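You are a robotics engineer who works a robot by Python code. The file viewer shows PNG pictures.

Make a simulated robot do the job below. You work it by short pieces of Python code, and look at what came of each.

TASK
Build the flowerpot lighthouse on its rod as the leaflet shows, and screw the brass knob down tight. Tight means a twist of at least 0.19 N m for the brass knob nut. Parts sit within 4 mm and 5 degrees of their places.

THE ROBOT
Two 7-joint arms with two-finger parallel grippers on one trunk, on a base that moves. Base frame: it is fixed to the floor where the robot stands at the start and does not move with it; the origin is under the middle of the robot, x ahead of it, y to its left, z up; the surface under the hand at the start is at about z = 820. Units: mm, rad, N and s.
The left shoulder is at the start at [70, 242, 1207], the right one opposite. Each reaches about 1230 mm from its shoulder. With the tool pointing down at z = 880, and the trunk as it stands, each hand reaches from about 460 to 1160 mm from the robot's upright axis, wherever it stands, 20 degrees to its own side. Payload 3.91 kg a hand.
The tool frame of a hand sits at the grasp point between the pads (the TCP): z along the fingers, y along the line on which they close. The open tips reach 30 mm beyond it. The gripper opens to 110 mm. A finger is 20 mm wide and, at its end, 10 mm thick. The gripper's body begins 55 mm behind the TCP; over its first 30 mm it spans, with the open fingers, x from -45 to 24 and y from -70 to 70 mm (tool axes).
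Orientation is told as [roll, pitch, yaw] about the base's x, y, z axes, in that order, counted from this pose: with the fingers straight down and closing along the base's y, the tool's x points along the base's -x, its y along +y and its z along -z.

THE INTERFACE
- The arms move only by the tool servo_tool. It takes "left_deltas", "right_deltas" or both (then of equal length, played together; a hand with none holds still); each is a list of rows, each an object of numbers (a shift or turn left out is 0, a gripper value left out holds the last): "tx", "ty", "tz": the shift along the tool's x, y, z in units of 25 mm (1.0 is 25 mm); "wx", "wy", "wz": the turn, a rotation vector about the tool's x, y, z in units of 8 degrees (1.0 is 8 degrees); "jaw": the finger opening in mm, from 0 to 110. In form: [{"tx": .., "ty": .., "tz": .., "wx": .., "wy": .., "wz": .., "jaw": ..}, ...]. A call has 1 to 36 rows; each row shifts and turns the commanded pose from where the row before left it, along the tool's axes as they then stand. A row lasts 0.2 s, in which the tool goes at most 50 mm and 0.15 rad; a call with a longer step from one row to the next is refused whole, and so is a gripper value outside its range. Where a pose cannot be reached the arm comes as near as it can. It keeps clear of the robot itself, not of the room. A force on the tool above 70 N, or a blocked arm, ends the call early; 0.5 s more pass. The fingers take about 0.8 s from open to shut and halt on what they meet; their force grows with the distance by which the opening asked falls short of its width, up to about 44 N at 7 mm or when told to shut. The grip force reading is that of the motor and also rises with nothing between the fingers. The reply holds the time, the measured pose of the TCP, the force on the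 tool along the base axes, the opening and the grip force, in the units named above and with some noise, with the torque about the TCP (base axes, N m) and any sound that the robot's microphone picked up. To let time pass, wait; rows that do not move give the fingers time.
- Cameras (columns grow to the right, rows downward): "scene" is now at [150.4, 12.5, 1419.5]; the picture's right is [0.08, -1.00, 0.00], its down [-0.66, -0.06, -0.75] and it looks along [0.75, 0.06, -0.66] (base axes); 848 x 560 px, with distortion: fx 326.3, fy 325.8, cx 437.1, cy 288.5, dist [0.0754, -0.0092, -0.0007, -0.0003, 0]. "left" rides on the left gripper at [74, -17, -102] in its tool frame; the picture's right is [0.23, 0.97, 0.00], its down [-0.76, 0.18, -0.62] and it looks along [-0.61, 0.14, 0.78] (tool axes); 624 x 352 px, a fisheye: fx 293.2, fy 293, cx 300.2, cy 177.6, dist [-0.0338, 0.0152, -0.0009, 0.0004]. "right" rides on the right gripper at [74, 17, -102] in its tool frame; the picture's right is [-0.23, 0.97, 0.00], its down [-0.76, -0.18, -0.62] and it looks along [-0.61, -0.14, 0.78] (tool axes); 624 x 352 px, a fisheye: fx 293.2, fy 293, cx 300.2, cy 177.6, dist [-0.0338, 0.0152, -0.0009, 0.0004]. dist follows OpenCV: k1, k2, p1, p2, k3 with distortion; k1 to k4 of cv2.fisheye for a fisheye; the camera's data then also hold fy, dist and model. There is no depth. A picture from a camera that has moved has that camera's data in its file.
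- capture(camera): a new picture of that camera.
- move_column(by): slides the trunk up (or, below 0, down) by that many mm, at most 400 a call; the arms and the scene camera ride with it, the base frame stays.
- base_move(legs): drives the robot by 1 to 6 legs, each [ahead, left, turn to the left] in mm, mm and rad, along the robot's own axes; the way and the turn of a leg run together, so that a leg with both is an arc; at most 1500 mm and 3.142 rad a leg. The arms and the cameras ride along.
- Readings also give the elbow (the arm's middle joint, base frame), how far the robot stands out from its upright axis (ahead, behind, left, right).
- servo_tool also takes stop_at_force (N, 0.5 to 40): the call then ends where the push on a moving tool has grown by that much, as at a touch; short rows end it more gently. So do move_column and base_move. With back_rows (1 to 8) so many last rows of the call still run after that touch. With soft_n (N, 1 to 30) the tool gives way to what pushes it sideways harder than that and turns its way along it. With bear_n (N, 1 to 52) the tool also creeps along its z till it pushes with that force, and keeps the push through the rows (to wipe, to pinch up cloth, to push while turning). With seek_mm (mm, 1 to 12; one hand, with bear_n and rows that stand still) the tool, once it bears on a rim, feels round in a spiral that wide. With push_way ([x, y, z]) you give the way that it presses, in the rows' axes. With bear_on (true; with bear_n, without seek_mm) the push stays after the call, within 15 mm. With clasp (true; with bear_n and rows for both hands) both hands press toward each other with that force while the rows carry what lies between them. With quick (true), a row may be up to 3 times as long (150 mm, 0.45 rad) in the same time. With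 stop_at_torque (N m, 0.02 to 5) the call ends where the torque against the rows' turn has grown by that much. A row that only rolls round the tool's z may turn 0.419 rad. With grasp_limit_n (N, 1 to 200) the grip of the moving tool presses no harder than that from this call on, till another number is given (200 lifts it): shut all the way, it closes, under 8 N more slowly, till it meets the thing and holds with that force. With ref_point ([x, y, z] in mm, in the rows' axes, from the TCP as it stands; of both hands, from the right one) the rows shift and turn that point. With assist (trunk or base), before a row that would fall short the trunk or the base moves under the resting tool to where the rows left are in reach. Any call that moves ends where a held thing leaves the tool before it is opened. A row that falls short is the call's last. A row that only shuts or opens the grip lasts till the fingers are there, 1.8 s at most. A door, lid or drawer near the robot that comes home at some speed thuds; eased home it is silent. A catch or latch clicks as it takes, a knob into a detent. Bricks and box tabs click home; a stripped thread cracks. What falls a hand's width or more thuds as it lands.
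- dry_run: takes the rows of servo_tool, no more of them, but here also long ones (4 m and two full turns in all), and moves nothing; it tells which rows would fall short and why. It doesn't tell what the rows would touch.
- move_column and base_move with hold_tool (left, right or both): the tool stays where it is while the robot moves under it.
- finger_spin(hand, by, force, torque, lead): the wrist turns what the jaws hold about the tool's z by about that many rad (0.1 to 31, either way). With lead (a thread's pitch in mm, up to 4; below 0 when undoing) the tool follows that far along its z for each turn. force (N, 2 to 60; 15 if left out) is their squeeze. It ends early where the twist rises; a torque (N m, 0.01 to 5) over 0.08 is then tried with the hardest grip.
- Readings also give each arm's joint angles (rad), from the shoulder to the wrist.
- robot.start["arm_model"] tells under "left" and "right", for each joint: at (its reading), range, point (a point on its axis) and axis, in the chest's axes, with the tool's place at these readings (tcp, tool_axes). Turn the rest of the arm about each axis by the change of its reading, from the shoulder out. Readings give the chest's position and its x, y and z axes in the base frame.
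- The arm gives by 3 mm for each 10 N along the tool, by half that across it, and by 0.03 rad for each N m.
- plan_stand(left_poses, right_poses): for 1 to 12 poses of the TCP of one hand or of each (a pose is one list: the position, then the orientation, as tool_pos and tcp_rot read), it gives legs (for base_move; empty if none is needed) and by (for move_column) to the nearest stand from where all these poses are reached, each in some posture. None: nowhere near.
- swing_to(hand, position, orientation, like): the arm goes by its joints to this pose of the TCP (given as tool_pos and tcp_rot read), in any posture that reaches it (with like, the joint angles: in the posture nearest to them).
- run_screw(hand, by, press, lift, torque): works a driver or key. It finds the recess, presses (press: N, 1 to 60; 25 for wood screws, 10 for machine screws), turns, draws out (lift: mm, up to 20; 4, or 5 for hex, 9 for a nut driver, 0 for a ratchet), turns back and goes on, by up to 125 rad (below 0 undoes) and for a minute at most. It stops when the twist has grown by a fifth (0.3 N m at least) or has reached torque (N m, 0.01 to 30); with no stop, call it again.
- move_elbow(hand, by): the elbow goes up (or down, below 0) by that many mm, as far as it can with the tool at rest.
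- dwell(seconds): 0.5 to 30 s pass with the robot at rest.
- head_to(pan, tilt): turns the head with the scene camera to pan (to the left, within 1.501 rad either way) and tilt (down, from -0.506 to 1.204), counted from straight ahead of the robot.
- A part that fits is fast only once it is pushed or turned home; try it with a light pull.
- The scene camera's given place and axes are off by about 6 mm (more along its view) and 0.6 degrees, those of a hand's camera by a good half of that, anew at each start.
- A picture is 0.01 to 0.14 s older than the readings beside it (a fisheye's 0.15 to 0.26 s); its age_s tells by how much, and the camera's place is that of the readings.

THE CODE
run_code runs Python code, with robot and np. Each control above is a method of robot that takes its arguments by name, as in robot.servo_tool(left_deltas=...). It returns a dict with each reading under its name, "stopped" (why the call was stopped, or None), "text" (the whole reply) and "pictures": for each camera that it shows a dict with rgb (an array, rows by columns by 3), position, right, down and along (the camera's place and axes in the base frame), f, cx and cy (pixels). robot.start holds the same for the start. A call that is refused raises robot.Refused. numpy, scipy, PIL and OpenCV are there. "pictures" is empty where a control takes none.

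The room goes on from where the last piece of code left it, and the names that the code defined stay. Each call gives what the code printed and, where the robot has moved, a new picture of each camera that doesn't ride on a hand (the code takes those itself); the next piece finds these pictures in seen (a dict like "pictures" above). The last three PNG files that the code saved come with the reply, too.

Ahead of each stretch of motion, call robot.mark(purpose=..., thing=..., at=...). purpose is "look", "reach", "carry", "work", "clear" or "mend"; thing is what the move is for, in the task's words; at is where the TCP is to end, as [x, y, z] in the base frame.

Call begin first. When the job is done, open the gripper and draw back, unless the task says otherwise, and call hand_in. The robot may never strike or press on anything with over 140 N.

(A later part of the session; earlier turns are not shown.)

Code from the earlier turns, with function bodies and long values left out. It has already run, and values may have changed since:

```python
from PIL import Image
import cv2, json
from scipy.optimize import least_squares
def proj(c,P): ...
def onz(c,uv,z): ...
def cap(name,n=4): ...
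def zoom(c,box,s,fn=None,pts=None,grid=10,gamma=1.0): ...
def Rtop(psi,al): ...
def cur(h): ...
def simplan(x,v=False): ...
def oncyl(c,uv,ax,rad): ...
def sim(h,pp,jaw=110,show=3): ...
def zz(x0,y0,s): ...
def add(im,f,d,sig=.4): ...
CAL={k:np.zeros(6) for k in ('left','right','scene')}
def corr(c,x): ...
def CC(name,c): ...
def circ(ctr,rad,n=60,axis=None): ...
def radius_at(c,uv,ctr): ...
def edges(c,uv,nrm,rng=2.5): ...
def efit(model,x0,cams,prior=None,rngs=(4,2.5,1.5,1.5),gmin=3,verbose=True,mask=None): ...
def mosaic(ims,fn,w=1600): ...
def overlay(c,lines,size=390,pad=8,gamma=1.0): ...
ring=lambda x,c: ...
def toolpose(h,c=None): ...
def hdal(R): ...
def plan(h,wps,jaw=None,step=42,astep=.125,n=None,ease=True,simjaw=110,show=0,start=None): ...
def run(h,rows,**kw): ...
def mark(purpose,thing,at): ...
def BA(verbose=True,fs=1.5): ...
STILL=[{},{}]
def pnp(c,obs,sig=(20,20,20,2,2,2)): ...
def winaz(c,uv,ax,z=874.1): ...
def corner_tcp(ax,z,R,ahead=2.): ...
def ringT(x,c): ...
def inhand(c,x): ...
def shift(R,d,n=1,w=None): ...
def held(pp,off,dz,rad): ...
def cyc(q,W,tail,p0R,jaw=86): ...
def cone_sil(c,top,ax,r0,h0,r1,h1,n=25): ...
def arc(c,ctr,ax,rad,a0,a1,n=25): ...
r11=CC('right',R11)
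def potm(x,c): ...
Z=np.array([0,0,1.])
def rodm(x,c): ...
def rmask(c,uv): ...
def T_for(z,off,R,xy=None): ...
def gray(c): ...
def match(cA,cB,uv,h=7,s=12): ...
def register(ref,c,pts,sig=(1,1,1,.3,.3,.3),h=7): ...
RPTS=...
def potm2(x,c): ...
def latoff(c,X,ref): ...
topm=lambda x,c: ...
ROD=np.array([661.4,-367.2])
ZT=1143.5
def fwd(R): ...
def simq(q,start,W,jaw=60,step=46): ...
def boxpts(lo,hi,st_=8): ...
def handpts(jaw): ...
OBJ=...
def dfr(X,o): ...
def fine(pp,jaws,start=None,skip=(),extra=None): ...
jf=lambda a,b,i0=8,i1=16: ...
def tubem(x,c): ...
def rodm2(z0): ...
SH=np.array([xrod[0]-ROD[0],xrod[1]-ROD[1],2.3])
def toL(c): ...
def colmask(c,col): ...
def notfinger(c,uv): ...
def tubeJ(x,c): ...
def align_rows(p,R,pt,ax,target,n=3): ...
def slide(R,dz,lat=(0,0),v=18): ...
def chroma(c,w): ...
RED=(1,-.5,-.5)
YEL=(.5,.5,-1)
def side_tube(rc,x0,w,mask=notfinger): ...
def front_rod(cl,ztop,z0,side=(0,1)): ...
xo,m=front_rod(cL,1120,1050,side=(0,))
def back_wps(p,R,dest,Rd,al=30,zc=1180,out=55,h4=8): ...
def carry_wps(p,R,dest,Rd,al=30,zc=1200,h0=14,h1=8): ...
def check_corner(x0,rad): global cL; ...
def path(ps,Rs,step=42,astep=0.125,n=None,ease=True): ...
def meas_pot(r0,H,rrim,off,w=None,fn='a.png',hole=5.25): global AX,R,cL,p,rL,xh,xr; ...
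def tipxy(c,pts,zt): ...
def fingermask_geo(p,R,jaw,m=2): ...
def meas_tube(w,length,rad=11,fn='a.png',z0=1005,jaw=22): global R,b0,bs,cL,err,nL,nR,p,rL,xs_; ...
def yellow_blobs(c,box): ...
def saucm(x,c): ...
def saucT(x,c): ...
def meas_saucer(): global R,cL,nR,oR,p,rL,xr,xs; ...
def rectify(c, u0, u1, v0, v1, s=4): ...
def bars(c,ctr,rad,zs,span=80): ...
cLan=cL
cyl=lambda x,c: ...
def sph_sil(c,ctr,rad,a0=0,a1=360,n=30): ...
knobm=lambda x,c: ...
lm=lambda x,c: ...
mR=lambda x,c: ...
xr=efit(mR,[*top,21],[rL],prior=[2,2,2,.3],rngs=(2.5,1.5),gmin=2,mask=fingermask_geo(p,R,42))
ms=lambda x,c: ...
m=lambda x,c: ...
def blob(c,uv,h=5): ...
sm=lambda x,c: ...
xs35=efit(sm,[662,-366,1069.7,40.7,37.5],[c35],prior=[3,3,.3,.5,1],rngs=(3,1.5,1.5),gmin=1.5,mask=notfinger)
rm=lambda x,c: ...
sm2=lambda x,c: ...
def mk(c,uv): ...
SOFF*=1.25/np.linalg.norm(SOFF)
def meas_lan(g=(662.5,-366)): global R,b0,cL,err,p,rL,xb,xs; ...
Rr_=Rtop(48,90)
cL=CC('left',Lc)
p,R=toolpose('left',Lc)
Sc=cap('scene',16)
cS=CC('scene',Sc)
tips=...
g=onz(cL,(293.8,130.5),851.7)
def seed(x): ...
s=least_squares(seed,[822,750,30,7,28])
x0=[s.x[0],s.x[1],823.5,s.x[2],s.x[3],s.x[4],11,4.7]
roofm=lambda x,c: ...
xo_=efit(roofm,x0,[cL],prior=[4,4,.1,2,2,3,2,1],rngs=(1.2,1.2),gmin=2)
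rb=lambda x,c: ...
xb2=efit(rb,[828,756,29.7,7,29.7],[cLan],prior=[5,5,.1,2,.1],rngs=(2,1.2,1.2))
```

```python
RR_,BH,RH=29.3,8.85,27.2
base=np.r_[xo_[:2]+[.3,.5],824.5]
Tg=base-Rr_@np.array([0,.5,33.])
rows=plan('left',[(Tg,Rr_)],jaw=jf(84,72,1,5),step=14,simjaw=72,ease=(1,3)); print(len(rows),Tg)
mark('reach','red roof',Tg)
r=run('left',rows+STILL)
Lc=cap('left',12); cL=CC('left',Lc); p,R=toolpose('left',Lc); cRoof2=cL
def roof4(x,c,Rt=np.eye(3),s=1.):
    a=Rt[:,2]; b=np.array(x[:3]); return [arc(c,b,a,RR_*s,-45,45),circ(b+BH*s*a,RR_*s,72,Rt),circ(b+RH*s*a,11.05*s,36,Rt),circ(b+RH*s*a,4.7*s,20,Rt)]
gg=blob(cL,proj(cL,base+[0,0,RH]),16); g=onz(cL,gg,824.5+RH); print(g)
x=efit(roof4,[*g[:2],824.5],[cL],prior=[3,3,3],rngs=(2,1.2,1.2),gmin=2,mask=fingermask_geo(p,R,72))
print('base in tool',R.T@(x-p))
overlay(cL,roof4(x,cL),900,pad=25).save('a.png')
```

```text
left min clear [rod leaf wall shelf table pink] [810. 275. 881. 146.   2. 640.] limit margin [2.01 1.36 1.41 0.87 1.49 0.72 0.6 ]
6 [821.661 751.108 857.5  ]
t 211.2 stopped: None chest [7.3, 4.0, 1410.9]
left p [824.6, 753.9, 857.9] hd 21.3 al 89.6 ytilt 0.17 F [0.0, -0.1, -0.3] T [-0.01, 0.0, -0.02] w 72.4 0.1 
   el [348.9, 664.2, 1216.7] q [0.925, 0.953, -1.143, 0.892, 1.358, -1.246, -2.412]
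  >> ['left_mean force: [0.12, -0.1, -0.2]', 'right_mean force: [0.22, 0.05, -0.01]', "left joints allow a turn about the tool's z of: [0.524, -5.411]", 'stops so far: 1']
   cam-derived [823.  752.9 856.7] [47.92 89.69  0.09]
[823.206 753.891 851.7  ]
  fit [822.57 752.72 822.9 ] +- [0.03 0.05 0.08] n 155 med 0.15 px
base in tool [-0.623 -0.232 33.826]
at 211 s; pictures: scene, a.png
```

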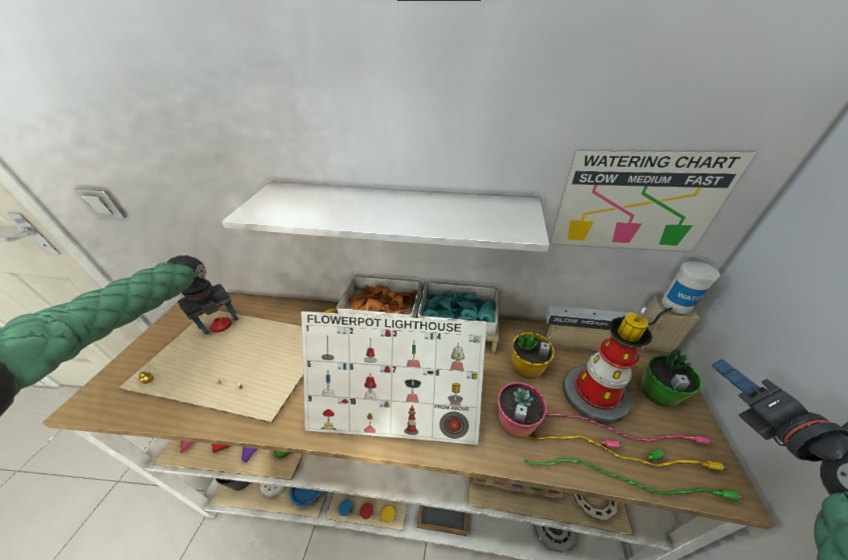

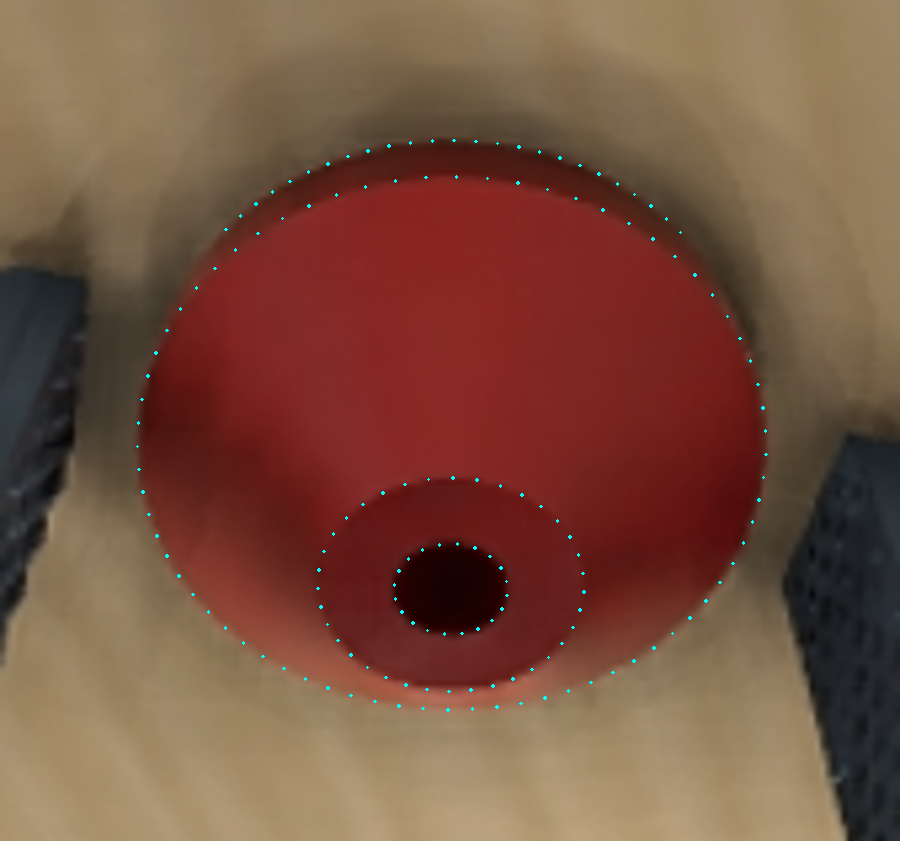

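```python
d=R@np.array([-.5,-.7,2.5])
rows=shift(R,d,1); rows[0]['jaw']=65
r=run('left',rows,stop_at_force=4)
r=run('left',[dict(jaw=0)]+STILL,grasp_limit_n=35)
Lc=cap('left',12); cL=CC('left',Lc); p,R=toolpose('left',Lc)
x=efit(roof4,p+R@np.array([0,.5,31.3]),[cL],prior=[3,3,3],rngs=(3,1.2,1.2),gmin=2,mask=fingermask_geo(p,R,59))
HRb=R.T@(x-p); HRa=R.T@Z; print('base in tool',HRb,HRa); cRoof3=cL
overlay(cL,roof4(x,cL),900,pad=25).save('a.png')
```

```text
t 212.2 stopped: stopped in row 1 (left hand): the force on the tool changed by as much as was asked; the commanded pose now lies on the row's line, as far along as the tool got chest [7.1, 3.8, 1410.9]
left p [824.1, 754.1, 857.4] hd 47.8 al 89.9 ytilt -0.00 F [0.4, 0.6, 1.0] T [0.08, 0.03, 0.04] w 65.3 0.1 
   el [351.9, 661.6, 1216.9] q [0.925, 0.951, -1.143, 0.888, 1.358, -1.248, -2.414]
  >> ["left joints allow a turn about the tool's z of: [0.524, -5.411]", 'stops so far: 1']
   cam-derived [821.4 752.7 856.6] [47.82 90.01 -0.05]
t 213.3 stopped: None chest [7.1, 3.8, 1410.9]
left p [824.5, 754.0, 857.4] hd -132.0 al 89.9 ytilt 0.00 F [-0.1, -0.1, 1.6] T [0.01, 0.01, -0.01] w 56.4 34.2 
   el [351.9, 660.0, 1216.4] q [0.927, 0.949, -1.143, 0.881, 1.36, -1.253, -2.419]
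  >> ['left_mean force: [-0.56, 0.03, 1.09]', 'right_mean force: [0.03, -0.11, 0.13]', "left joints allow a turn about the tool's z of: [0.524, -5.411]", 'stops so far: 1']
   cam-derived [822.  753.9 856.9] [47.88 90.24  0.01]
  fit [822.24 753.29 823.63] +- [0.04 0.05 0.09] n 138 med 0.13 px
base in tool [-0.168  0.592 33.289] [-0.004  0.    -1.   ]
at 213 s; pictures: scene, a.png
```

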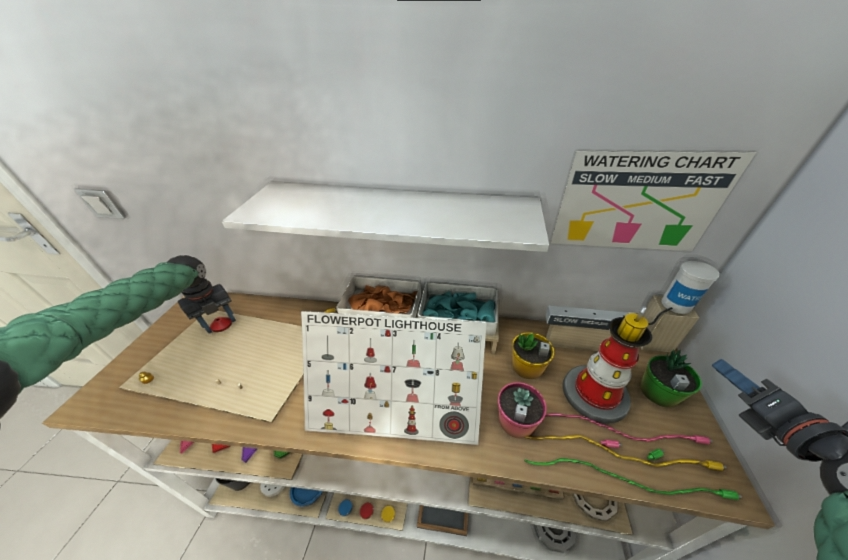

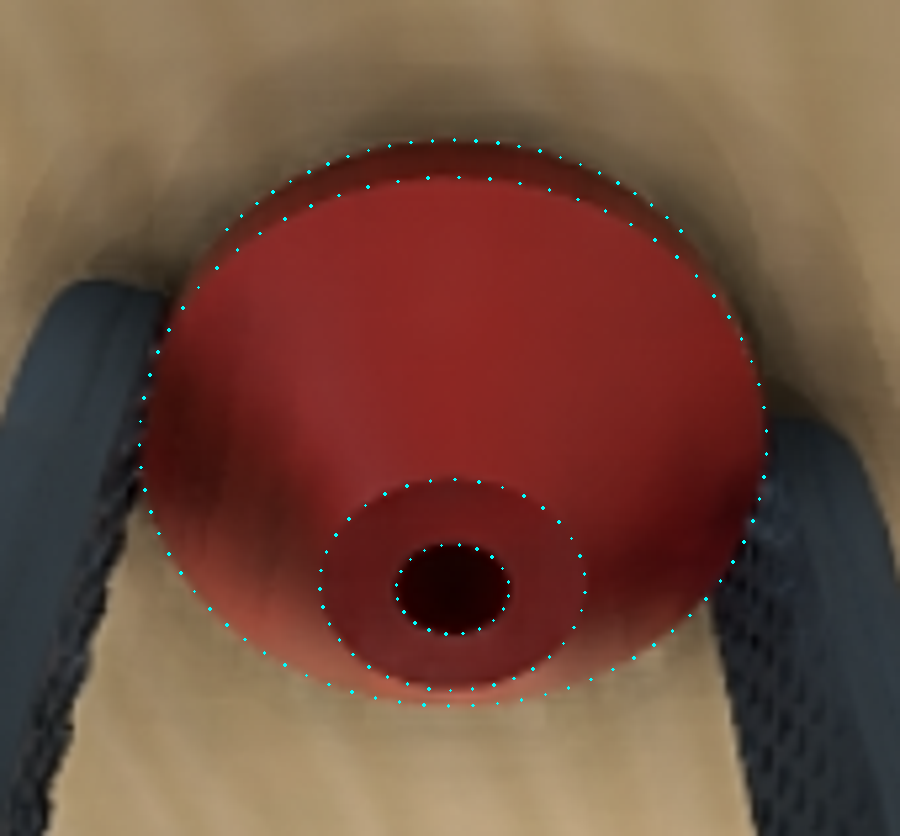

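```python
OBJ['roof']=None
Rv=Rtop(-33,90.15); dR=np.r_[ROD,ZT+22]-Rv@HRb
W2=[(p+[0,0,55],R),((700,690,1050),Rtop(42,88)),((600,480,1172),Rtop(30,80)),((592,200,1194),Rtop(8,74)),((595,-60,1202),Rtop(-12,76)),((622,-270,1206),Rtop(-28,85)),(dR,Rv)]
rows=plan('left',W2,step=46,ease=(3,5),simjaw=58,show=4); print(len(rows),dR)
ex=np.concatenate([circ([0,0,z],30,16) for z in (24,33)])
fine(plan.pp[1:],58,extra=ex)
```

```text
0 [822. 754. 868.] [ 345.  668. 1224.] [ 0.93  0.97 -1.14  0.91  1.36 -1.27 -2.41] [810. 279. 881. 155.  12. 641.]
4 [769. 731. 991.] [ 267.  730. 1289.] [ 0.95  1.18 -1.12  1.3   1.38 -1.38 -2.27] [832. 314. 893. 126. 136. 664.]
8 [ 660.  641. 1097.] [ 165.  773. 1361.] [ 0.94  1.43 -1.09  1.81  1.39 -1.41 -2.09] [855. 209. 901.  50. 241. 689.]
12 [ 601.  492. 1170.] [ 164.  774. 1371.] [ 1.    1.44 -1.05  2.18  1.32 -1.51 -1.88] [774. 107. 901.  80. 315. 593.]
16 [ 593.  314. 1188.] [ 288.  726. 1309.] [ 1.06  1.16 -1.07  2.34  1.2  -1.68 -1.76] [603.  83. 892.  98. 333. 442.]
20 [ 592.  136. 1197.] [ 438.  606. 1258.] [ 1.14  0.8  -1.15  2.34  1.12 -1.81 -1.71] [440.  94. 719. 103. 342. 310.]
24 [ 595.  -43. 1202.] [ 542.  442. 1244.] [ 1.21  0.44 -1.24  2.18  1.12 -1.85 -1.75] [281.  96. 549.  97. 328. 244.]
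28 [ 612. -220. 1206.] [ 586.  269. 1260.] [ 1.27  0.11 -1.29  1.85  1.2  -1.83 -1.95] [117.  95. 379.  66. 344. 246.]
32 [ 652. -347. 1201.] [ 584.  138. 1286.] [ 1.32 -0.13 -1.32  1.47  1.26 -1.81 -2.18] [ 28. 121. 255.  71. 345. 264.]
34 [ 662. -367. 1199.] [ 580.  116. 1292.] [ 1.32 -0.17 -1.32  1.39  1.27 -1.8  -2.22] [ 32. 127. 235.  74. 343. 272.]
left min clear [rod leaf wall shelf table pink] [ 28.  74. 235.  50.  12. 244.] limit margin [1.64 0.23 1.25 0.15 1.46 0.15 0.59]
35 [ 661.936 -366.843 1198.788]
fine {'rod': 25.4, 'board': 44.9, 'shelf': 47.2}
at 213 s; pictures: none, as the robot has not moved
```

```python
rows=plan('left',W2,step=47.5,ease=(3,5),simjaw=58); print(len(rows))
mark('carry','red roof',[*ROD,1135])
r=run('left',rows+STILL)
Lc=cap('left',16); cL=CC('left',Lc); p,R=toolpose('left',Lc); rL=toL(register(r11,CC('right',cap('right',16)),RPTS)); cS=CC('scene',cap('scene',16))
b0=p+R@HRb; print('base-rod',b0-[*ROD,ZT])
x=efit(roof4,b0,[cL],prior=[3,3,3],rngs=(3,1.2,1.2),gmin=2,mask=fingermask_geo(p,R,59)); print('in tool',R.T@(x-p))
uS=proj(cS,np.r_[ROD,ZT]).astype(int); uR=proj(rL,np.r_[ROD,ZT]).astype(int)
mosaic([Image.fromarray(Lc['rgb']).resize((1123,634),Image.BICUBIC),zoom(cS,(uS[0]-35,uS[1]-40,uS[0]+35,uS[1]+45),7),zoom(rL,(uR[0]-70,uR[1]-55,uR[0]+60,uR[1]+45),6)],'a.png',w=1650)
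```

```text
left min clear [rod leaf wall shelf table pink] [ 28.  76. 235.  48.  13. 243.] limit margin [1.64 0.23 1.25 0.15 1.46 0.15 0.59]
34
t 221.2 stopped: None chest [9.4, -5.5, 1409.8]
left p [665.1, -370.7, 1192.9] hd 41.5 al 89.6 ytilt -0.40 F [-0.5, -0.3, -1.0] T [0.01, -0.02, 0.02] w 56.4 33.9 
   el [591.8, 127.0, 1315.9] q [1.381, -0.15, -1.398, 1.4, 1.335, -1.735, -2.199]
  >> ['left_mean force: [-0.12, -0.18, -0.28]', 'right_mean force: [0.35, -0.52, 0.02]', "left joints allow a turn about the tool's z of: [0.698, -5.236]", 'stops so far: 1']
   cam-derived [ 663.3 -369.6 1191.4] [-32.7   89.98  -0.47]
reg n 9 pnp [-0.79 -0.18 -0.74  0.07 -0.09  0.02] rms 0.07
base-rod [ 1.603 -2.567 14.638]
  fit [ 662.84 -369.83 1158.06] +- [0.06 0.04 0.1 ] n 133 med 0.16 px
in tool [-0.274  0.733 33.362]
at 221 s; pictures: scene, a.png
```

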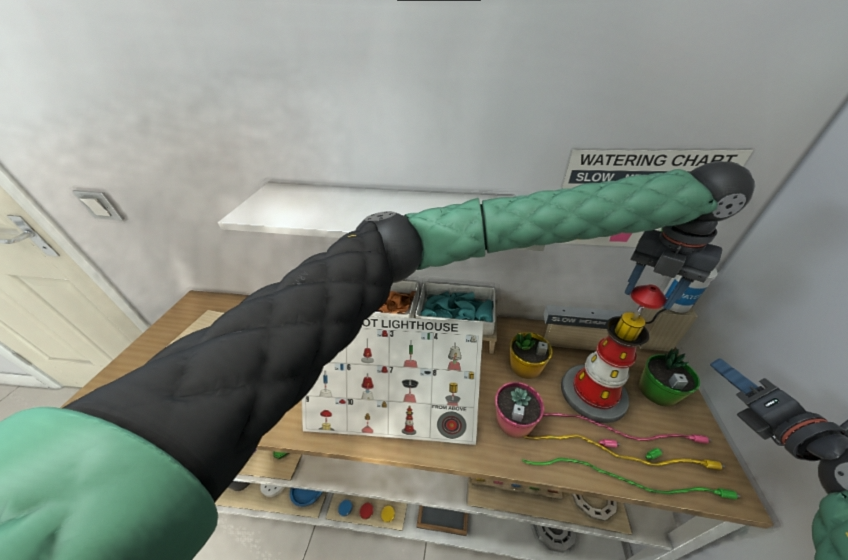

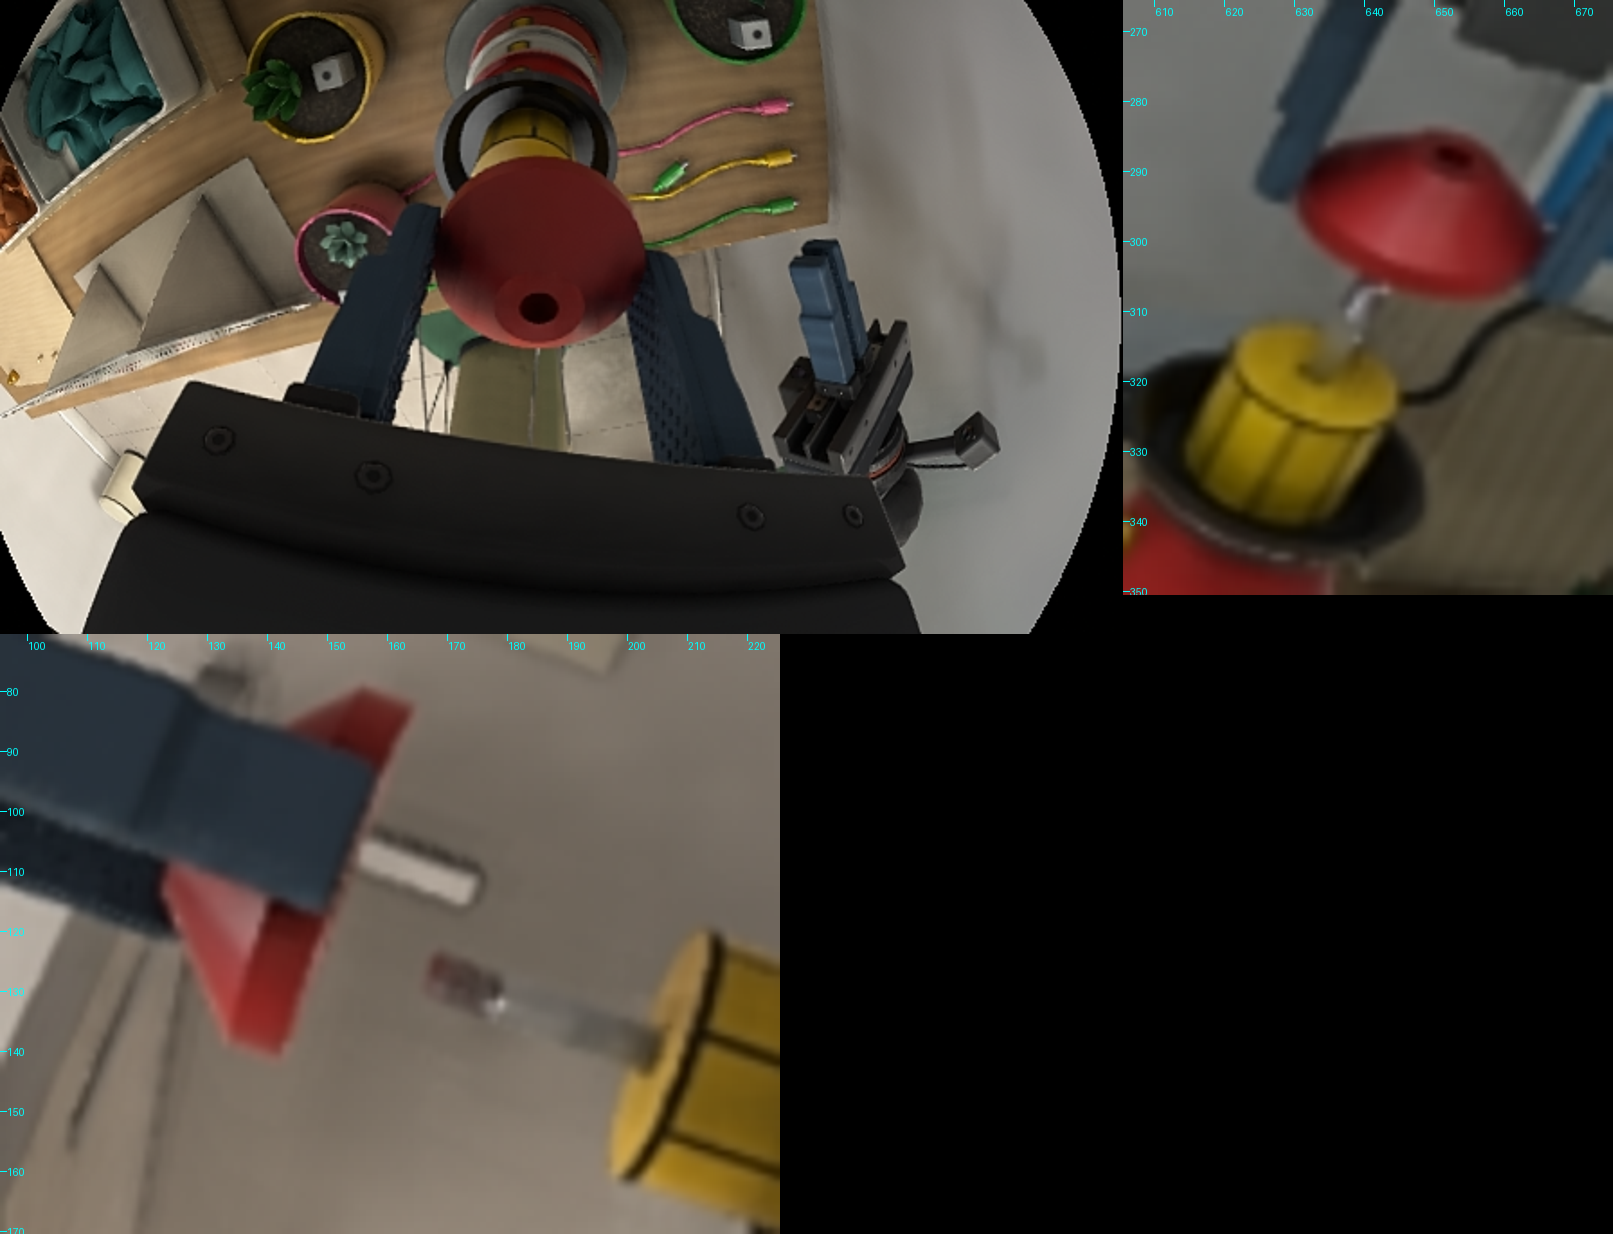

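```python
RS=.98
def roofside(x,c):
    b=np.array(x[:3]); s=x[3]; up=c['position'][2]>b[2]
    return cone_sil(c,b+BH*s*Z,Z,RR_*s,1.5,RR_*s,BH*s-1.5,10)+cone_sil(c,b+RH*s*Z,Z,11.05*s+2*s,2*s,RR_*s-2*s,(RH-BH-2)*s,14)+[arc(c,b,Z,RR_*s,*((-75,75) if up else (105,255)),24)]
def lantop(x,c): return [circ(np.r_[x[:2],x[2]],21,48)]+cone_sil(c,np.r_[x[:2],x[2]],Z,21,3,21,25,12)
def meas_roof(gR,fn='a.png',new=True):
    global cL,rL,cS,p,R,err,xr,b0
    if new:
        Lc=cap('left',16); cL=CC('left',Lc); p,R=toolpose('left',Lc); rL=toL(register(r11,CC('right',cap('right',16)),RPTS)); cS=CC('scene',cap('scene',24))
    b0=p+R@HRb
    rr=chroma(rL,RED)
    def mk(c,uv): 
        a=c['rgb'].astype(float); u=np.clip(uv.round().astype(int),3,[a.shape[1]-4,a.shape[0]-4]); bl=(a[...,2]-a[...,0]>8).astype(np.uint8); bl=cv2.dilate(bl,np.ones((5,5),np.uint8)); return bl[u[:,1],u[:,0]]==0
    xr=efit(roofside,[*gR,RS],[rr],prior=[3,3,3,.01],rngs=(4,2,1.5),gmin=2,mask=mk)
    m=lambda x,c: cone_sil(c,np.r_[x[:2],ZT-2],Z,x[2],0,x[2],30,50)
    xo=efit(m,[*ROD,3.8],[rL],prior=[1.5,1.5,.1],rngs=(2,1.5),gmin=1.5); nR,oR,_=latoff(rL,xr,xo)
    xlR=efit(lantop,[*ROD,1103.5],[rL],prior=[1,1,1],rngs=(2,1.5),gmin=2)
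    print('RIGHT: roof-rod %.2f  roof-ROD %.2f lantern-ROD %.2f  base z above tip %.1f'%(oR,latoff(rL,xr,ROD)[1],latoff(rL,xlR,ROD)[1],xr[2]-ZT))
    # scene
    xlS=efit(lantop,[*ROD,1103.5],[chroma(cS,YEL)],prior=[5,5,.3],rngs=(3,1.5,1.2),gmin=2)
    g=xr[:3]+np.r_[xlS[:2]-ROD,0]
    rm_=lambda x,c: [arc(c,np.array(x[:3]),Z,RR_*RS,-80,80,30),arc(c,np.array(x[:3])+RH*RS*Z,Z,11*RS,130,230,10)]+roofside([*x[:3],RS],c)[2:4]
    xrS=efit(rm_,g,[chroma(cS,RED)],prior=[5,5,.3],rngs=(3,1.5,1.2),gmin=2); nS,oS,dS=latoff(cS,xrS,xlS)
    print('SCENE: roof-lantern lat %.2f depth %.2f n'%(oS,dS),nS)
    # left
    xL=efit(roof4,b0,[cL],prior=[3,3,3],rngs=(3,1.2,1.2),gmin=2,mask=fingermask_geo(p,R,59))
    hull=cv2.convexHull(proj(cL,np.r_[circ(xL,RR_+1.5,40),circ(xL+BH*Z,RR_+1.5,40)]).astype(np.float32)); fm=fingermask_geo(p,R,59)
    mk2=lambda c,uv: np.array([cv2.pointPolygonTest(hull,(float(u),float(v)),False)<0 for u,v in uv])&fm(c,uv)
    gs=ROD+SOFF-(xr[:2]-xL[:2])
    xsL=efit(lambda x,c:[circ(np.r_[x[:2],x[2]],r_,90) for r_ in xs35[3:5]],[*gs,1069.7],[cL],prior=[5,5,3],rngs=(3,1.5,1.2),gmin=2,mask=mk2)
    lm_=lambda x,c:[arc(c,np.r_[x[:2],x[2]],Z,21.07,-85,85,40)]+cone_sil(c,np.r_[x[:2],x[2]],Z,21.07,3,21.07,40,20)
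    xlL=efit(lm_,[*(xsL[:2]-SOFF*.5),xsL[2]+33.8],[cL],prior=[2,2,.5],rngs=(2,1.2,1.2),gmin=2,mask=mk2)
    nL,oL,dL=latoff(cL,xL,xsL[:2]-SOFF); print('LEFT: roof-rod(saucer) lat %.2f depth %.2f; roof-lantern lat %.2f depth %.2f n'%(oL,dL,*latoff(cL,xL,xlL)[1:]),nL)
    err=np.linalg.solve(np.array([nR,nL]),[oR,oL]); print('err',err,' scene check',nS@err)
    mosaic([overlay(rL,roofside(xr,rL)+m(xo,rL)+lantop(xlR,rL),560),overlay(cS,rm_(xrS,cS)+lantop(xlS,cS),520,pad=4),overlay(cL,roof4(xL,cL)+lm_(xlL,cL)+[circ(xsL,r_,90) for r_ in xs35[3:5]],700,gamma=.7)],fn,w=1700)
meas_roof([*(ROD-9.3*np.array([-.733,.68])),ZT+18],new=False)
```

```text
fit [ 669.48 -370.94 1161.91    0.96] +- [2.76 2.8  0.21 0.01] n 65 med 0.22 px
  fit [ 661.25 -366.85    3.46] +- [1.04 1.13 0.05] n 103 med 0.16 px
  fit [ 667.97 -359.93 1101.68] +- [0.77 0.81 0.21] n 74 med 0.31 px
RIGHT: roof-rod -8.82  roof-ROD -8.47 lantern-ROD 0.12  base z above tip 18.4
  fit [ 663.04 -368.56 1103.53] +- [0.43 0.32 0.3 ] n 75 med 0.51 px
  fit [ 695.1  -391.89 1136.06] +- [1.94 1.42 1.73] n 71 med 0.15 px
SCENE: roof-lantern lat -0.09 depth 39.64 n [0.587 0.81 ]
  fit [ 662.84 -369.83 1158.06] +- [0.06 0.04 0.1 ] n 133 med 0.16 px
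  fit [ 656.62 -364.7  1068.8 ] +- [0.12 0.09 0.46] n 106 med 0.48 px
  fit [ 657.13 -361.51 1094.46] +- [0.31 0.15 1.05] n 51 med 0.34 px
LEFT: roof-rod(saucer) lat 2.24 depth -8.93; roof-lantern lat 5.23 depth -8.62 n [-0.376 -0.927]
err [ 7.112 -5.301]  scene check -0.121325633477433
at 221 s; pictures: a.png
```

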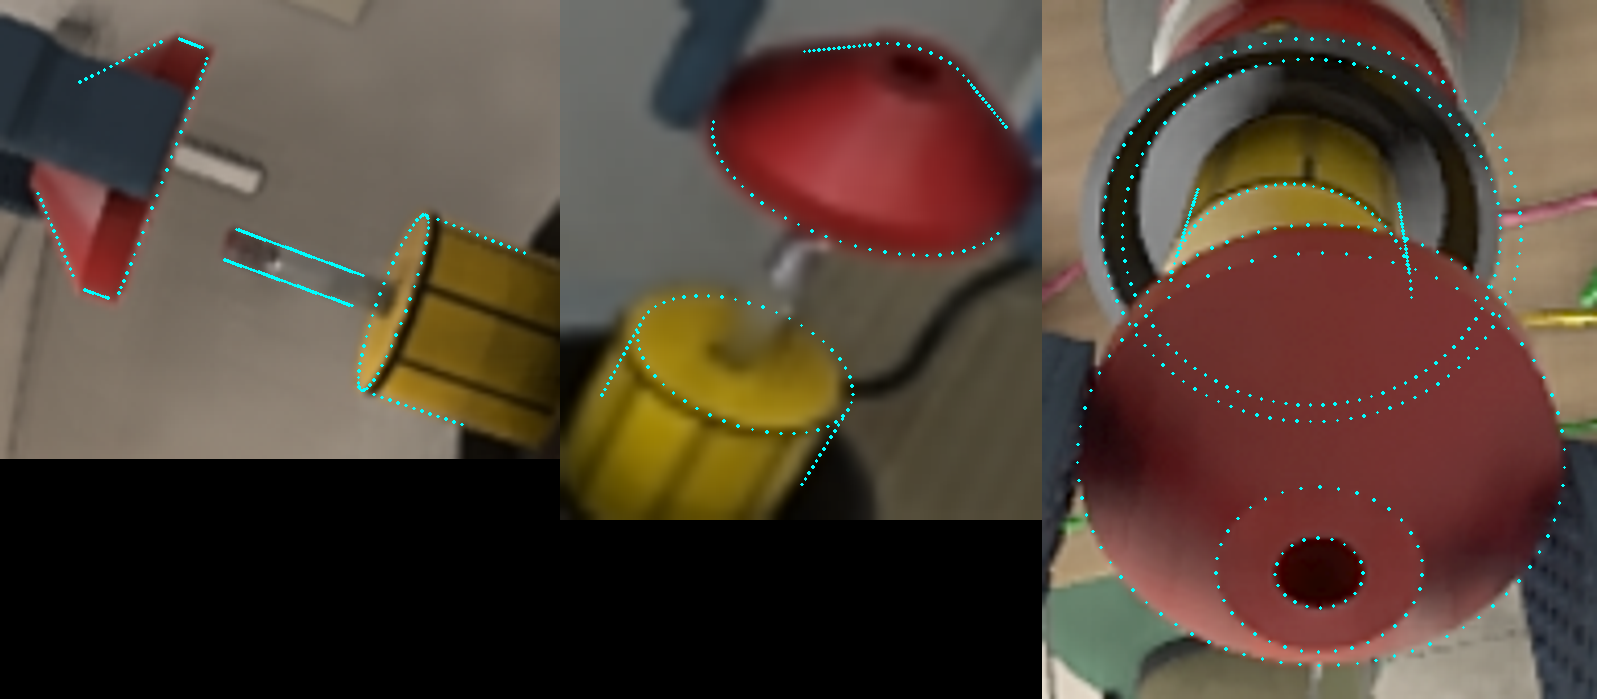

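```python
def seedring(c,z,rad,l,r_,t,g):
    def f(x):
        A=proj(c,circ([x[0],x[1],z],rad,360)); return [A[:,0].min()-l,A[:,0].max()-r_,A[:,1].min()-t]
    s=least_squares(f,g); print('seed',s.x,s.fun.round(1)); return s.x
gs=seedring(cL,1069.7,40.7,241.6,342.5,39.5,ROD)
def left_meas(gs,model,x0,hullpts,jaw):
    global xL,xsL,xlL,lm_
    fm=fingermask_geo(p,R,jaw)
    xL=efit(model,x0,[cL],prior=[3,3,3],rngs=(3,1.2,1.2),gmin=2,mask=fm)
    hull=cv2.convexHull(proj(cL,hullpts(xL)).astype(np.float32))
    mk2=lambda c,uv: np.array([cv2.pointPolygonTest(hull,(float(u),float(v)),False)<0 for u,v in uv])&fm(c,uv)
    xsL=efit(lambda x,c:[circ(np.r_[x[:2],x[2]],r_,90) for r_ in xs35[3:5]],[*gs,1069.7],[cL],prior=[5,5,3],rngs=(2,1.5,1.2),gmin=2,mask=mk2)
    lm_=lambda x,c:[arc(c,np.r_[x[:2],x[2]],Z,21.07,-85,85,40),arc(c,np.r_[x[:2],x[2]-47],Z,21.07,-60,60,30)]+cone_sil(c,np.r_[x[:2],x[2]],Z,21.07,3,21.07,40,20)
    xlL=efit(lm_,[*(xsL[:2]-SOFF*.5),xsL[2]+33.8],[cL],prior=[2,2,.5],rngs=(2,1.2,1.2),gmin=2,mask=mk2)
    nL,oL,dL=latoff(cL,xL,xsL[:2]-SOFF); print('LEFT: part-rod(saucer) lat %.2f depth %.2f; part-lantern lat %.2f depth %.2f n'%(oL,dL,*latoff(cL,xL,xlL)[1:]),nL,'vec',xL[:2]-xsL[:2]+SOFF,xL[:2]-xlL[:2])
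    return nL,oL
rhull=lambda x:np.r_[circ(x,RR_+1.5,40),circ(x+BH*Z,RR_+1.5,40)]
nL,oL=left_meas(gs,roof4,b0,rhull,59)
def scene_meas(g):
    global xlS,xrS,lt2,rm_
    lt2=lambda x,c:[arc(c,np.r_[x[:2],1103.5],Z,x[2],100,260,24)]+cone_sil(c,np.r_[x[:2],1103.5],Z,x[2],3,x[2],30,14)
    xlS=efit(lt2,[*(ROD+[2,2]),22],[chroma(cS,YEL)],prior=[8,8,2],rngs=(3,1.5,1.2),gmin=2)
    g=np.array(g)+np.r_[xlS[:2]-ROD,0]
    rm_=lambda x,c: [arc(c,np.r_[x[:2],g[2]],Z,x[2],-88,88,30),arc(c,np.r_[x[:2],g[2]+RH*RS],Z,x[2]-RR_*RS+11,130,230,10)]+cone_sil(c,np.r_[x[:2],g[2]+RH*RS+(x[2]-RR_*RS)*.4],Z,x[2]-RR_*RS+13,2,x[2]-2,16,14)
    xrS=efit(rm_,[*g[:2],30],[chroma(cS,RED)],prior=[8,8,2],rngs=(3,1.5,1.2),gmin=2); nS,oS,dS=latoff(cS,xrS,xlS)
    print('SCENE: roof-lantern lat %.2f depth %.2f n'%(oS,dS),nS)
scene_meas([*(ROD+[8,-4]),ZT+18.4])
print(np.linalg.solve(np.array([[-.733,.68],nL]),[-8.7,oL]))
mosaic([overlay(cS,rm_(xrS,cS)+lt2(xlS,cS),700,pad=4),overlay(cL,roof4(xL,cL)+lm_(xlL,cL)+[circ(xsL,r_,90) for r_ in xs35[3:5]],900,gamma=.7)],'a.png',w=1700)
```

```text
seed [ 659.108 -361.357] [-0.7  0.7  0.1]
  fit [ 662.84 -369.83 1158.06] +- [0.06 0.04 0.1 ] n 133 med 0.16 px
  fit [ 660.02 -361.6  1069.93] +- [0.06 0.05 0.25] n 111 med 0.13 px
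  fit [ 657.92 -360.73 1095.77] +- [0.25 0.17 0.93] n 85 med 0.29 px
LEFT: part-rod(saucer) lat 6.04 depth -7.25; part-lantern lat 6.17 depth -8.30 n [-0.42  -0.907] vec [ 4.036 -8.529] [ 4.922 -9.097]
  fit [ 660.54 -364.17   23.9 ] +- [0.39 0.29 0.14] n 55 med 0.29 px
  fit [ 666.25 -370.97   27.19] +- [0.16 0.14 0.09] n 70 med 0.12 px
SCENE: roof-lantern lat -2.19 depth 8.61 n [0.584 0.812]
[ 3.981 -8.503]
at 221 s; pictures: a.png
```

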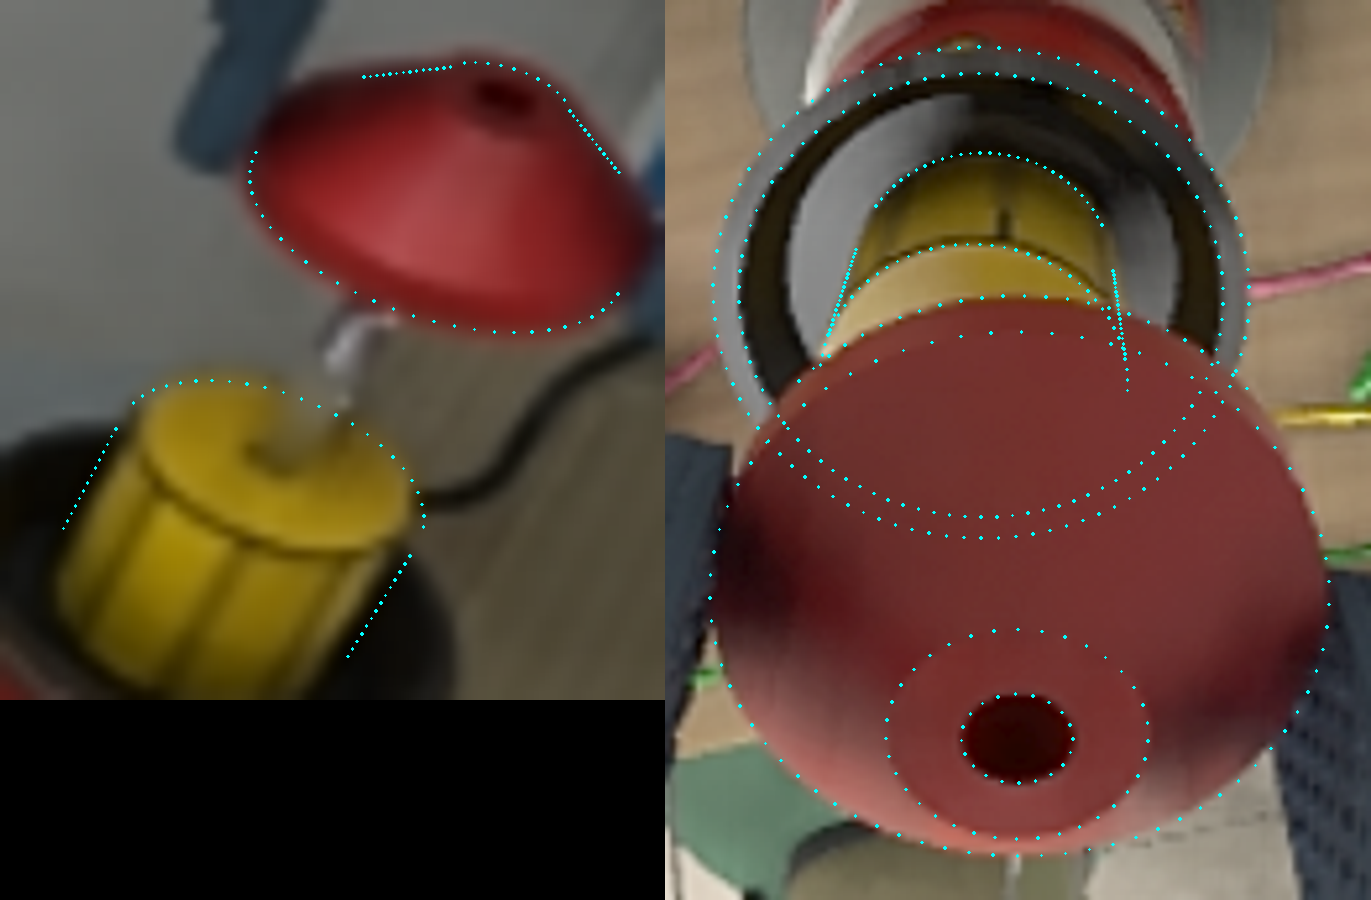

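```python
print(CAL, SH)
dm=lambda x,c:[arc(c,np.r_[x[:2],830],Z,x[2],45,110,30),arc(c,np.r_[x[:2],830],Z,x[2],-110,-45,30)]
xd=efit(dm,[*xsL[:2],78],[cL],prior=[6,6,6],rngs=(4,2,1.5),gmin=2)
print('disc lateral vs saucer-derived rod',latoff(cL,xd,xsL[:2]-SOFF))
lt3=lambda x,c:[circ(np.r_[x[:2],1103.5],x[2],40)]+cone_sil(c,np.r_[x[:2],1103.5],Z,x[2],3,x[2],30,14)
xlS=efit(lt3,[660.5,-364.2,21],[cS],prior=[8,8,1],rngs=(1.5,1.2),gmin=2)
zb=ZT+18.4
rm3=lambda x,c: [arc(c,np.r_[x[:2],zb],Z,x[2],-88,88,30),circ(np.r_[x[:2],zb+RH*RS],4.6,16)]+cone_sil(c,np.r_[x[:2],zb+RH*RS],Z,x[2]-RR_*RS+13,2,x[2]-2,16,14)
xrS=efit(rm3,[666.2,-371,28.7],[cS],prior=[8,8,1],rngs=(1.5,1.2),gmin=2); print(latoff(cS,xrS,xlS))
uh=blob(cS,proj(cS,np.r_[xrS[:2],zb+RH*RS]),4); print('hole',latoff(cS,onz(cS,uh,zb+RH*RS),xlS))
dS_=lambda x,c:[arc(c,np.r_[x[:2],822],Z,x[2],-90,90,40)]
xdS=efit(dS_,[*xlS[:2],78],[cS],prior=[8,8,6],rngs=(3,1.5,1.2),gmin=2); print('scene disc vs lantern',latoff(cS,xdS,xlS))
mosaic([overlay(cS,rm3(xrS,cS)+lt3(xlS,cS),700,pad=4),overlay(cL,dm(xd,cL),800,gamma=.8),overlay(cS,dS_(xdS,cS),600,pad=8)],'a.png',w=1700)
```

```text
{'left': array([ 0.758, -4.769,  3.442, -0.124,  0.092,  0.037]), 'right': array([-2.183,  0.546,  1.73 , -0.33 , -0.033,  0.046]), 'scene': array([ 2.112, -0.986,  6.792, -0.172,  0.112,  0.59 ])} [0.842 1.091 2.3  ]
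  fit [ 658.05 -362.5    77.89] +- [0.25 0.14 0.11] n 60 med 0.12 px
disc lateral vs saucer-derived rod (array([-0.42 , -0.907]), np.float64(1.4014389517400345), np.float64(0.17482043768032088))
  fit [ 664.31 -366.71   21.06] +- [0.23 0.19 0.11] n 71 med 0.23 px
  fit [ 666.84 -371.25   28.24] +- [0.15 0.13 0.1 ] n 77 med 0.10 px
(array([0.584, 0.812]), np.float64(-2.2092098177049637), np.float64(4.7042837016206))
hole (array([0.584, 0.812]), np.float64(-2.3256185831685126), np.float64(4.585135351827301))
  fit [ 658.25 -364.39   77.09] +- [0.74 0.42 0.6 ] n 43 med 0.31 px
scene disc vs lantern (array([0.584, 0.812]), np.float64(-1.6584053295299261), np.float64(-6.278894982344831))
at 221 s; pictures: a.png
```

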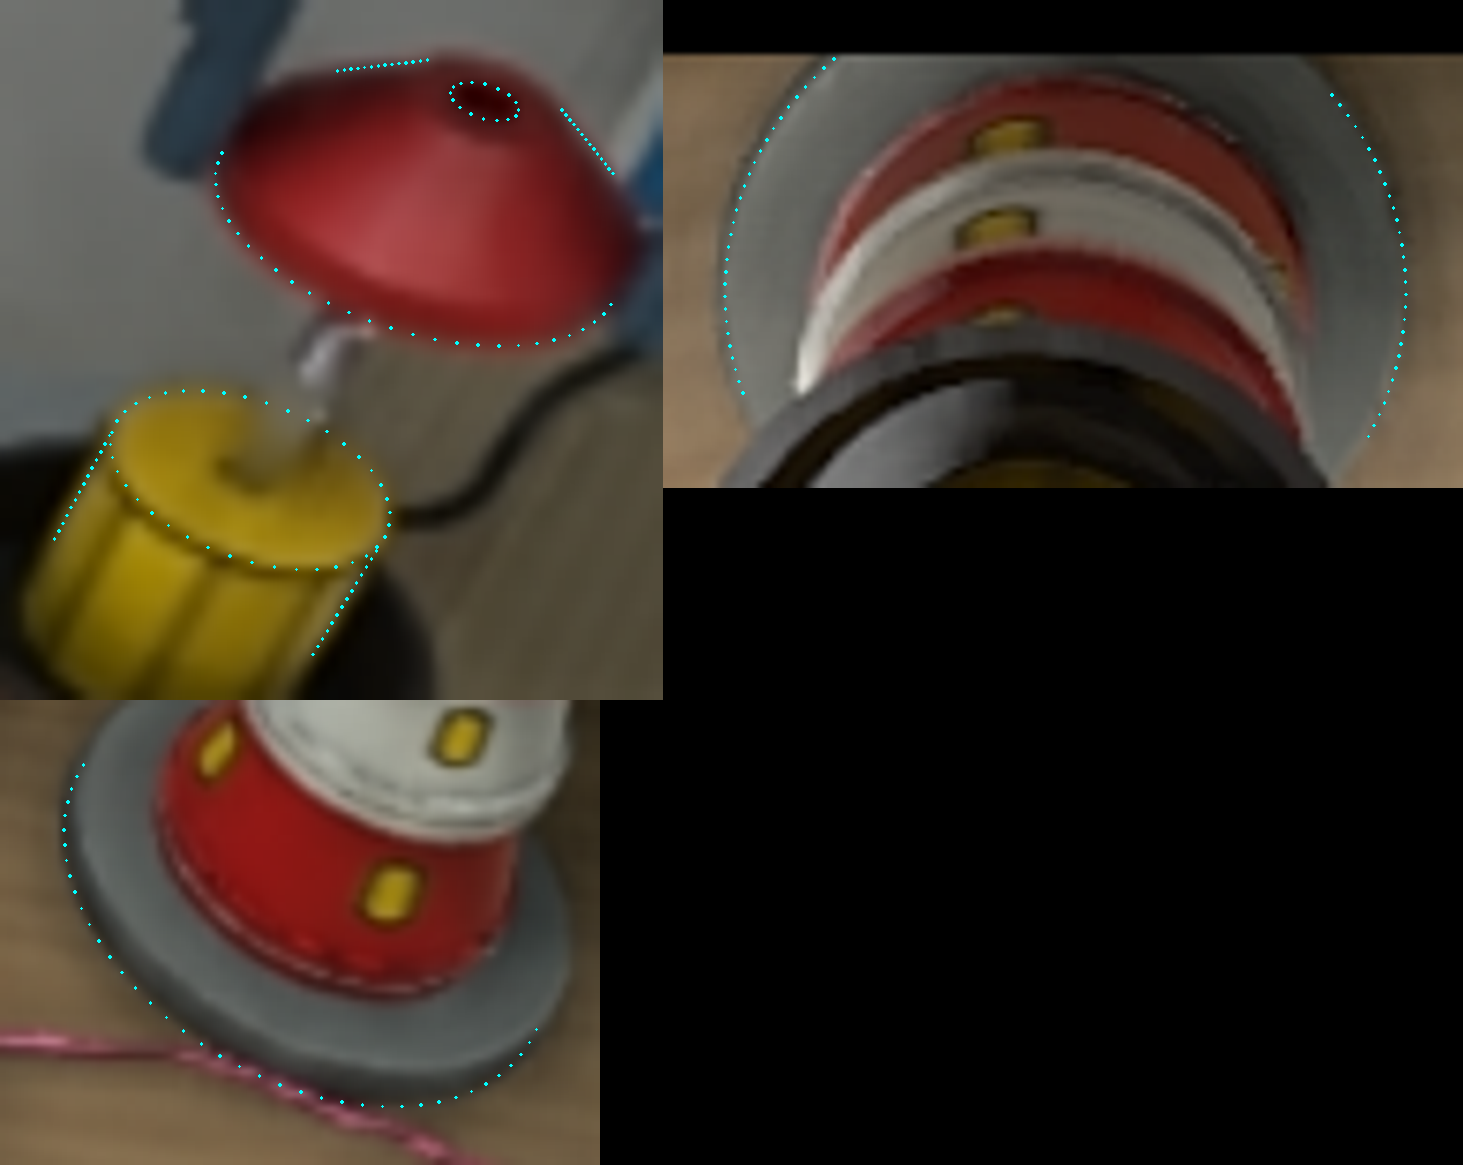

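```python
e=np.array([3.95,-8.55])
r=run('left',[a for a in shift(R,[-e[0],-e[1],-13],w=[1,2,2,1])]+STILL)
def grab():
    global cL,rL,cS,p,R,Lc
    Lc=cap('left',16); cL=CC('left',Lc); p,R=toolpose('left',Lc); rL=toL(register(r11,CC('right',cap('right',16)),RPTS)); cS=CC('scene',cap('scene',24))
def notblue(c,uv):
    a=c['rgb'].astype(float); u=np.clip(uv.round().astype(int),3,[a.shape[1]-4,a.shape[0]-4]); bl=(a[...,2]-a[...,0]>8).astype(np.uint8); bl=cv2.dilate(bl,np.ones((5,5),np.uint8)); return bl[u[:,1],u[:,0]]==0
mrod=lambda x,c: cone_sil(c,np.r_[x[:2],ZT-2],Z,x[2],0,x[2],30,50)
def meas_roof2(gR):
    global xr,xo,err,b0,xd
    grab(); b0=p+R@HRb
    xr=efit(roofside,[*gR,.96],[chroma(rL,RED)],prior=[3,3,3,.01],rngs=(4,2,1.5),gmin=2,mask=notblue)
    xo=efit(mrod,[*ROD,3.8],[rL],prior=[1.5,1.5,.1],rngs=(2,1.5),gmin=1.5); nR,oR,_=latoff(rL,xr,xo)
    print('RIGHT: roof-rod %.2f  roof-ROD %.2f base z above tip %.1f'%(oR,latoff(rL,xr,ROD)[1],xr[2]-ZT))
    nL,oL=left_meas(b0[:2]+SOFF-(np.array(gR[:2])-ROD),roof4,b0,rhull,59)
    xd=efit(dm,[*(xsL[:2]-SOFF-[.6,1.3]),77.9],[cL],prior=[6,6,.5],rngs=(3,2,1.5),gmin=2); od=latoff(cL,xd,xsL[:2]-SOFF)[1]
    oL2=oL+od*(xL[2]-1070)/240; print('disc',od,'front corrected',oL2)
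    err=np.linalg.solve(np.array([nR,nL]),[oR,oL2]); print('err',err)
    mosaic([overlay(rL,roofside(xr,rL)+mrod(xo,rL),700),overlay(cL,roof4(xL,cL)+lm_(xlL,cL)+[circ(xsL,r_,90) for r_ in xs35[3:5]]+dm(xd,cL),900,gamma=.7)],'a.png',w=1700)
meas_roof2([*ROD,ZT+5.4])
```

```text
t 222.5 stopped: None chest [9.4, -5.3, 1409.8]
left p [661.3, -361.4, 1181.5] hd 44.9 al 89.5 ytilt -0.52 F [-0.4, 0.0, -0.5] T [0.02, -0.05, 0.0] w 56.4 34.3 
   el [590.7, 137.7, 1305.1] q [1.365, -0.133, -1.407, 1.426, 1.326, -1.728, -2.19]
  >> ['left_mean force: [-0.47, -0.45, -0.73]', 'right_mean force: [-0.11, 0.62, 0.51]', "left joints allow a turn about the tool's z of: [0.698, -5.236]", 'stops so far: 1']
   cam-derived [ 659.7 -362.3 1179. ] [-32.64  90.03  -0.49]
reg n 9 pnp [-0.98 -0.19 -0.63  0.05 -0.08  0.01] rms 0.08
  fit [ 662.27 -364.38 1147.33    0.95] +- [2.16 2.36 0.07 0.01] n 63 med 0.16 px
  fit [ 661.27 -366.85    3.47] +- [1.04 1.13 0.05] n 103 med 0.17 px
RIGHT: roof-rod 0.94  roof-ROD 1.28 base z above tip 3.8
  fit [ 659.26 -362.54 1145.68] +- [0.06 0.04 0.1 ] n 134 med 0.17 px
  fit [ 659.81 -364.31 1071.  ] +- [0.05 0.04 0.22] n 113 med 0.12 px
  fit [ 659.4  -364.7  1102.75] +- [0.18 0.08 0.69] n 95 med 0.32 px
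LEFT: part-rod(saucer) lat -1.60 depth -0.14; part-lantern lat -1.99 depth 0.84 n [-0.329 -0.944] vec [0.659 1.468] [-0.149  2.157]
  fit [ 657.24 -364.91   78.23] +- [0.3  0.15 0.11] n 57 med 0.14 px
disc 1.303852427797157 front corrected -1.192090779395243
err [-0.087  1.293]
at 223 s; pictures: scene, a.png
```

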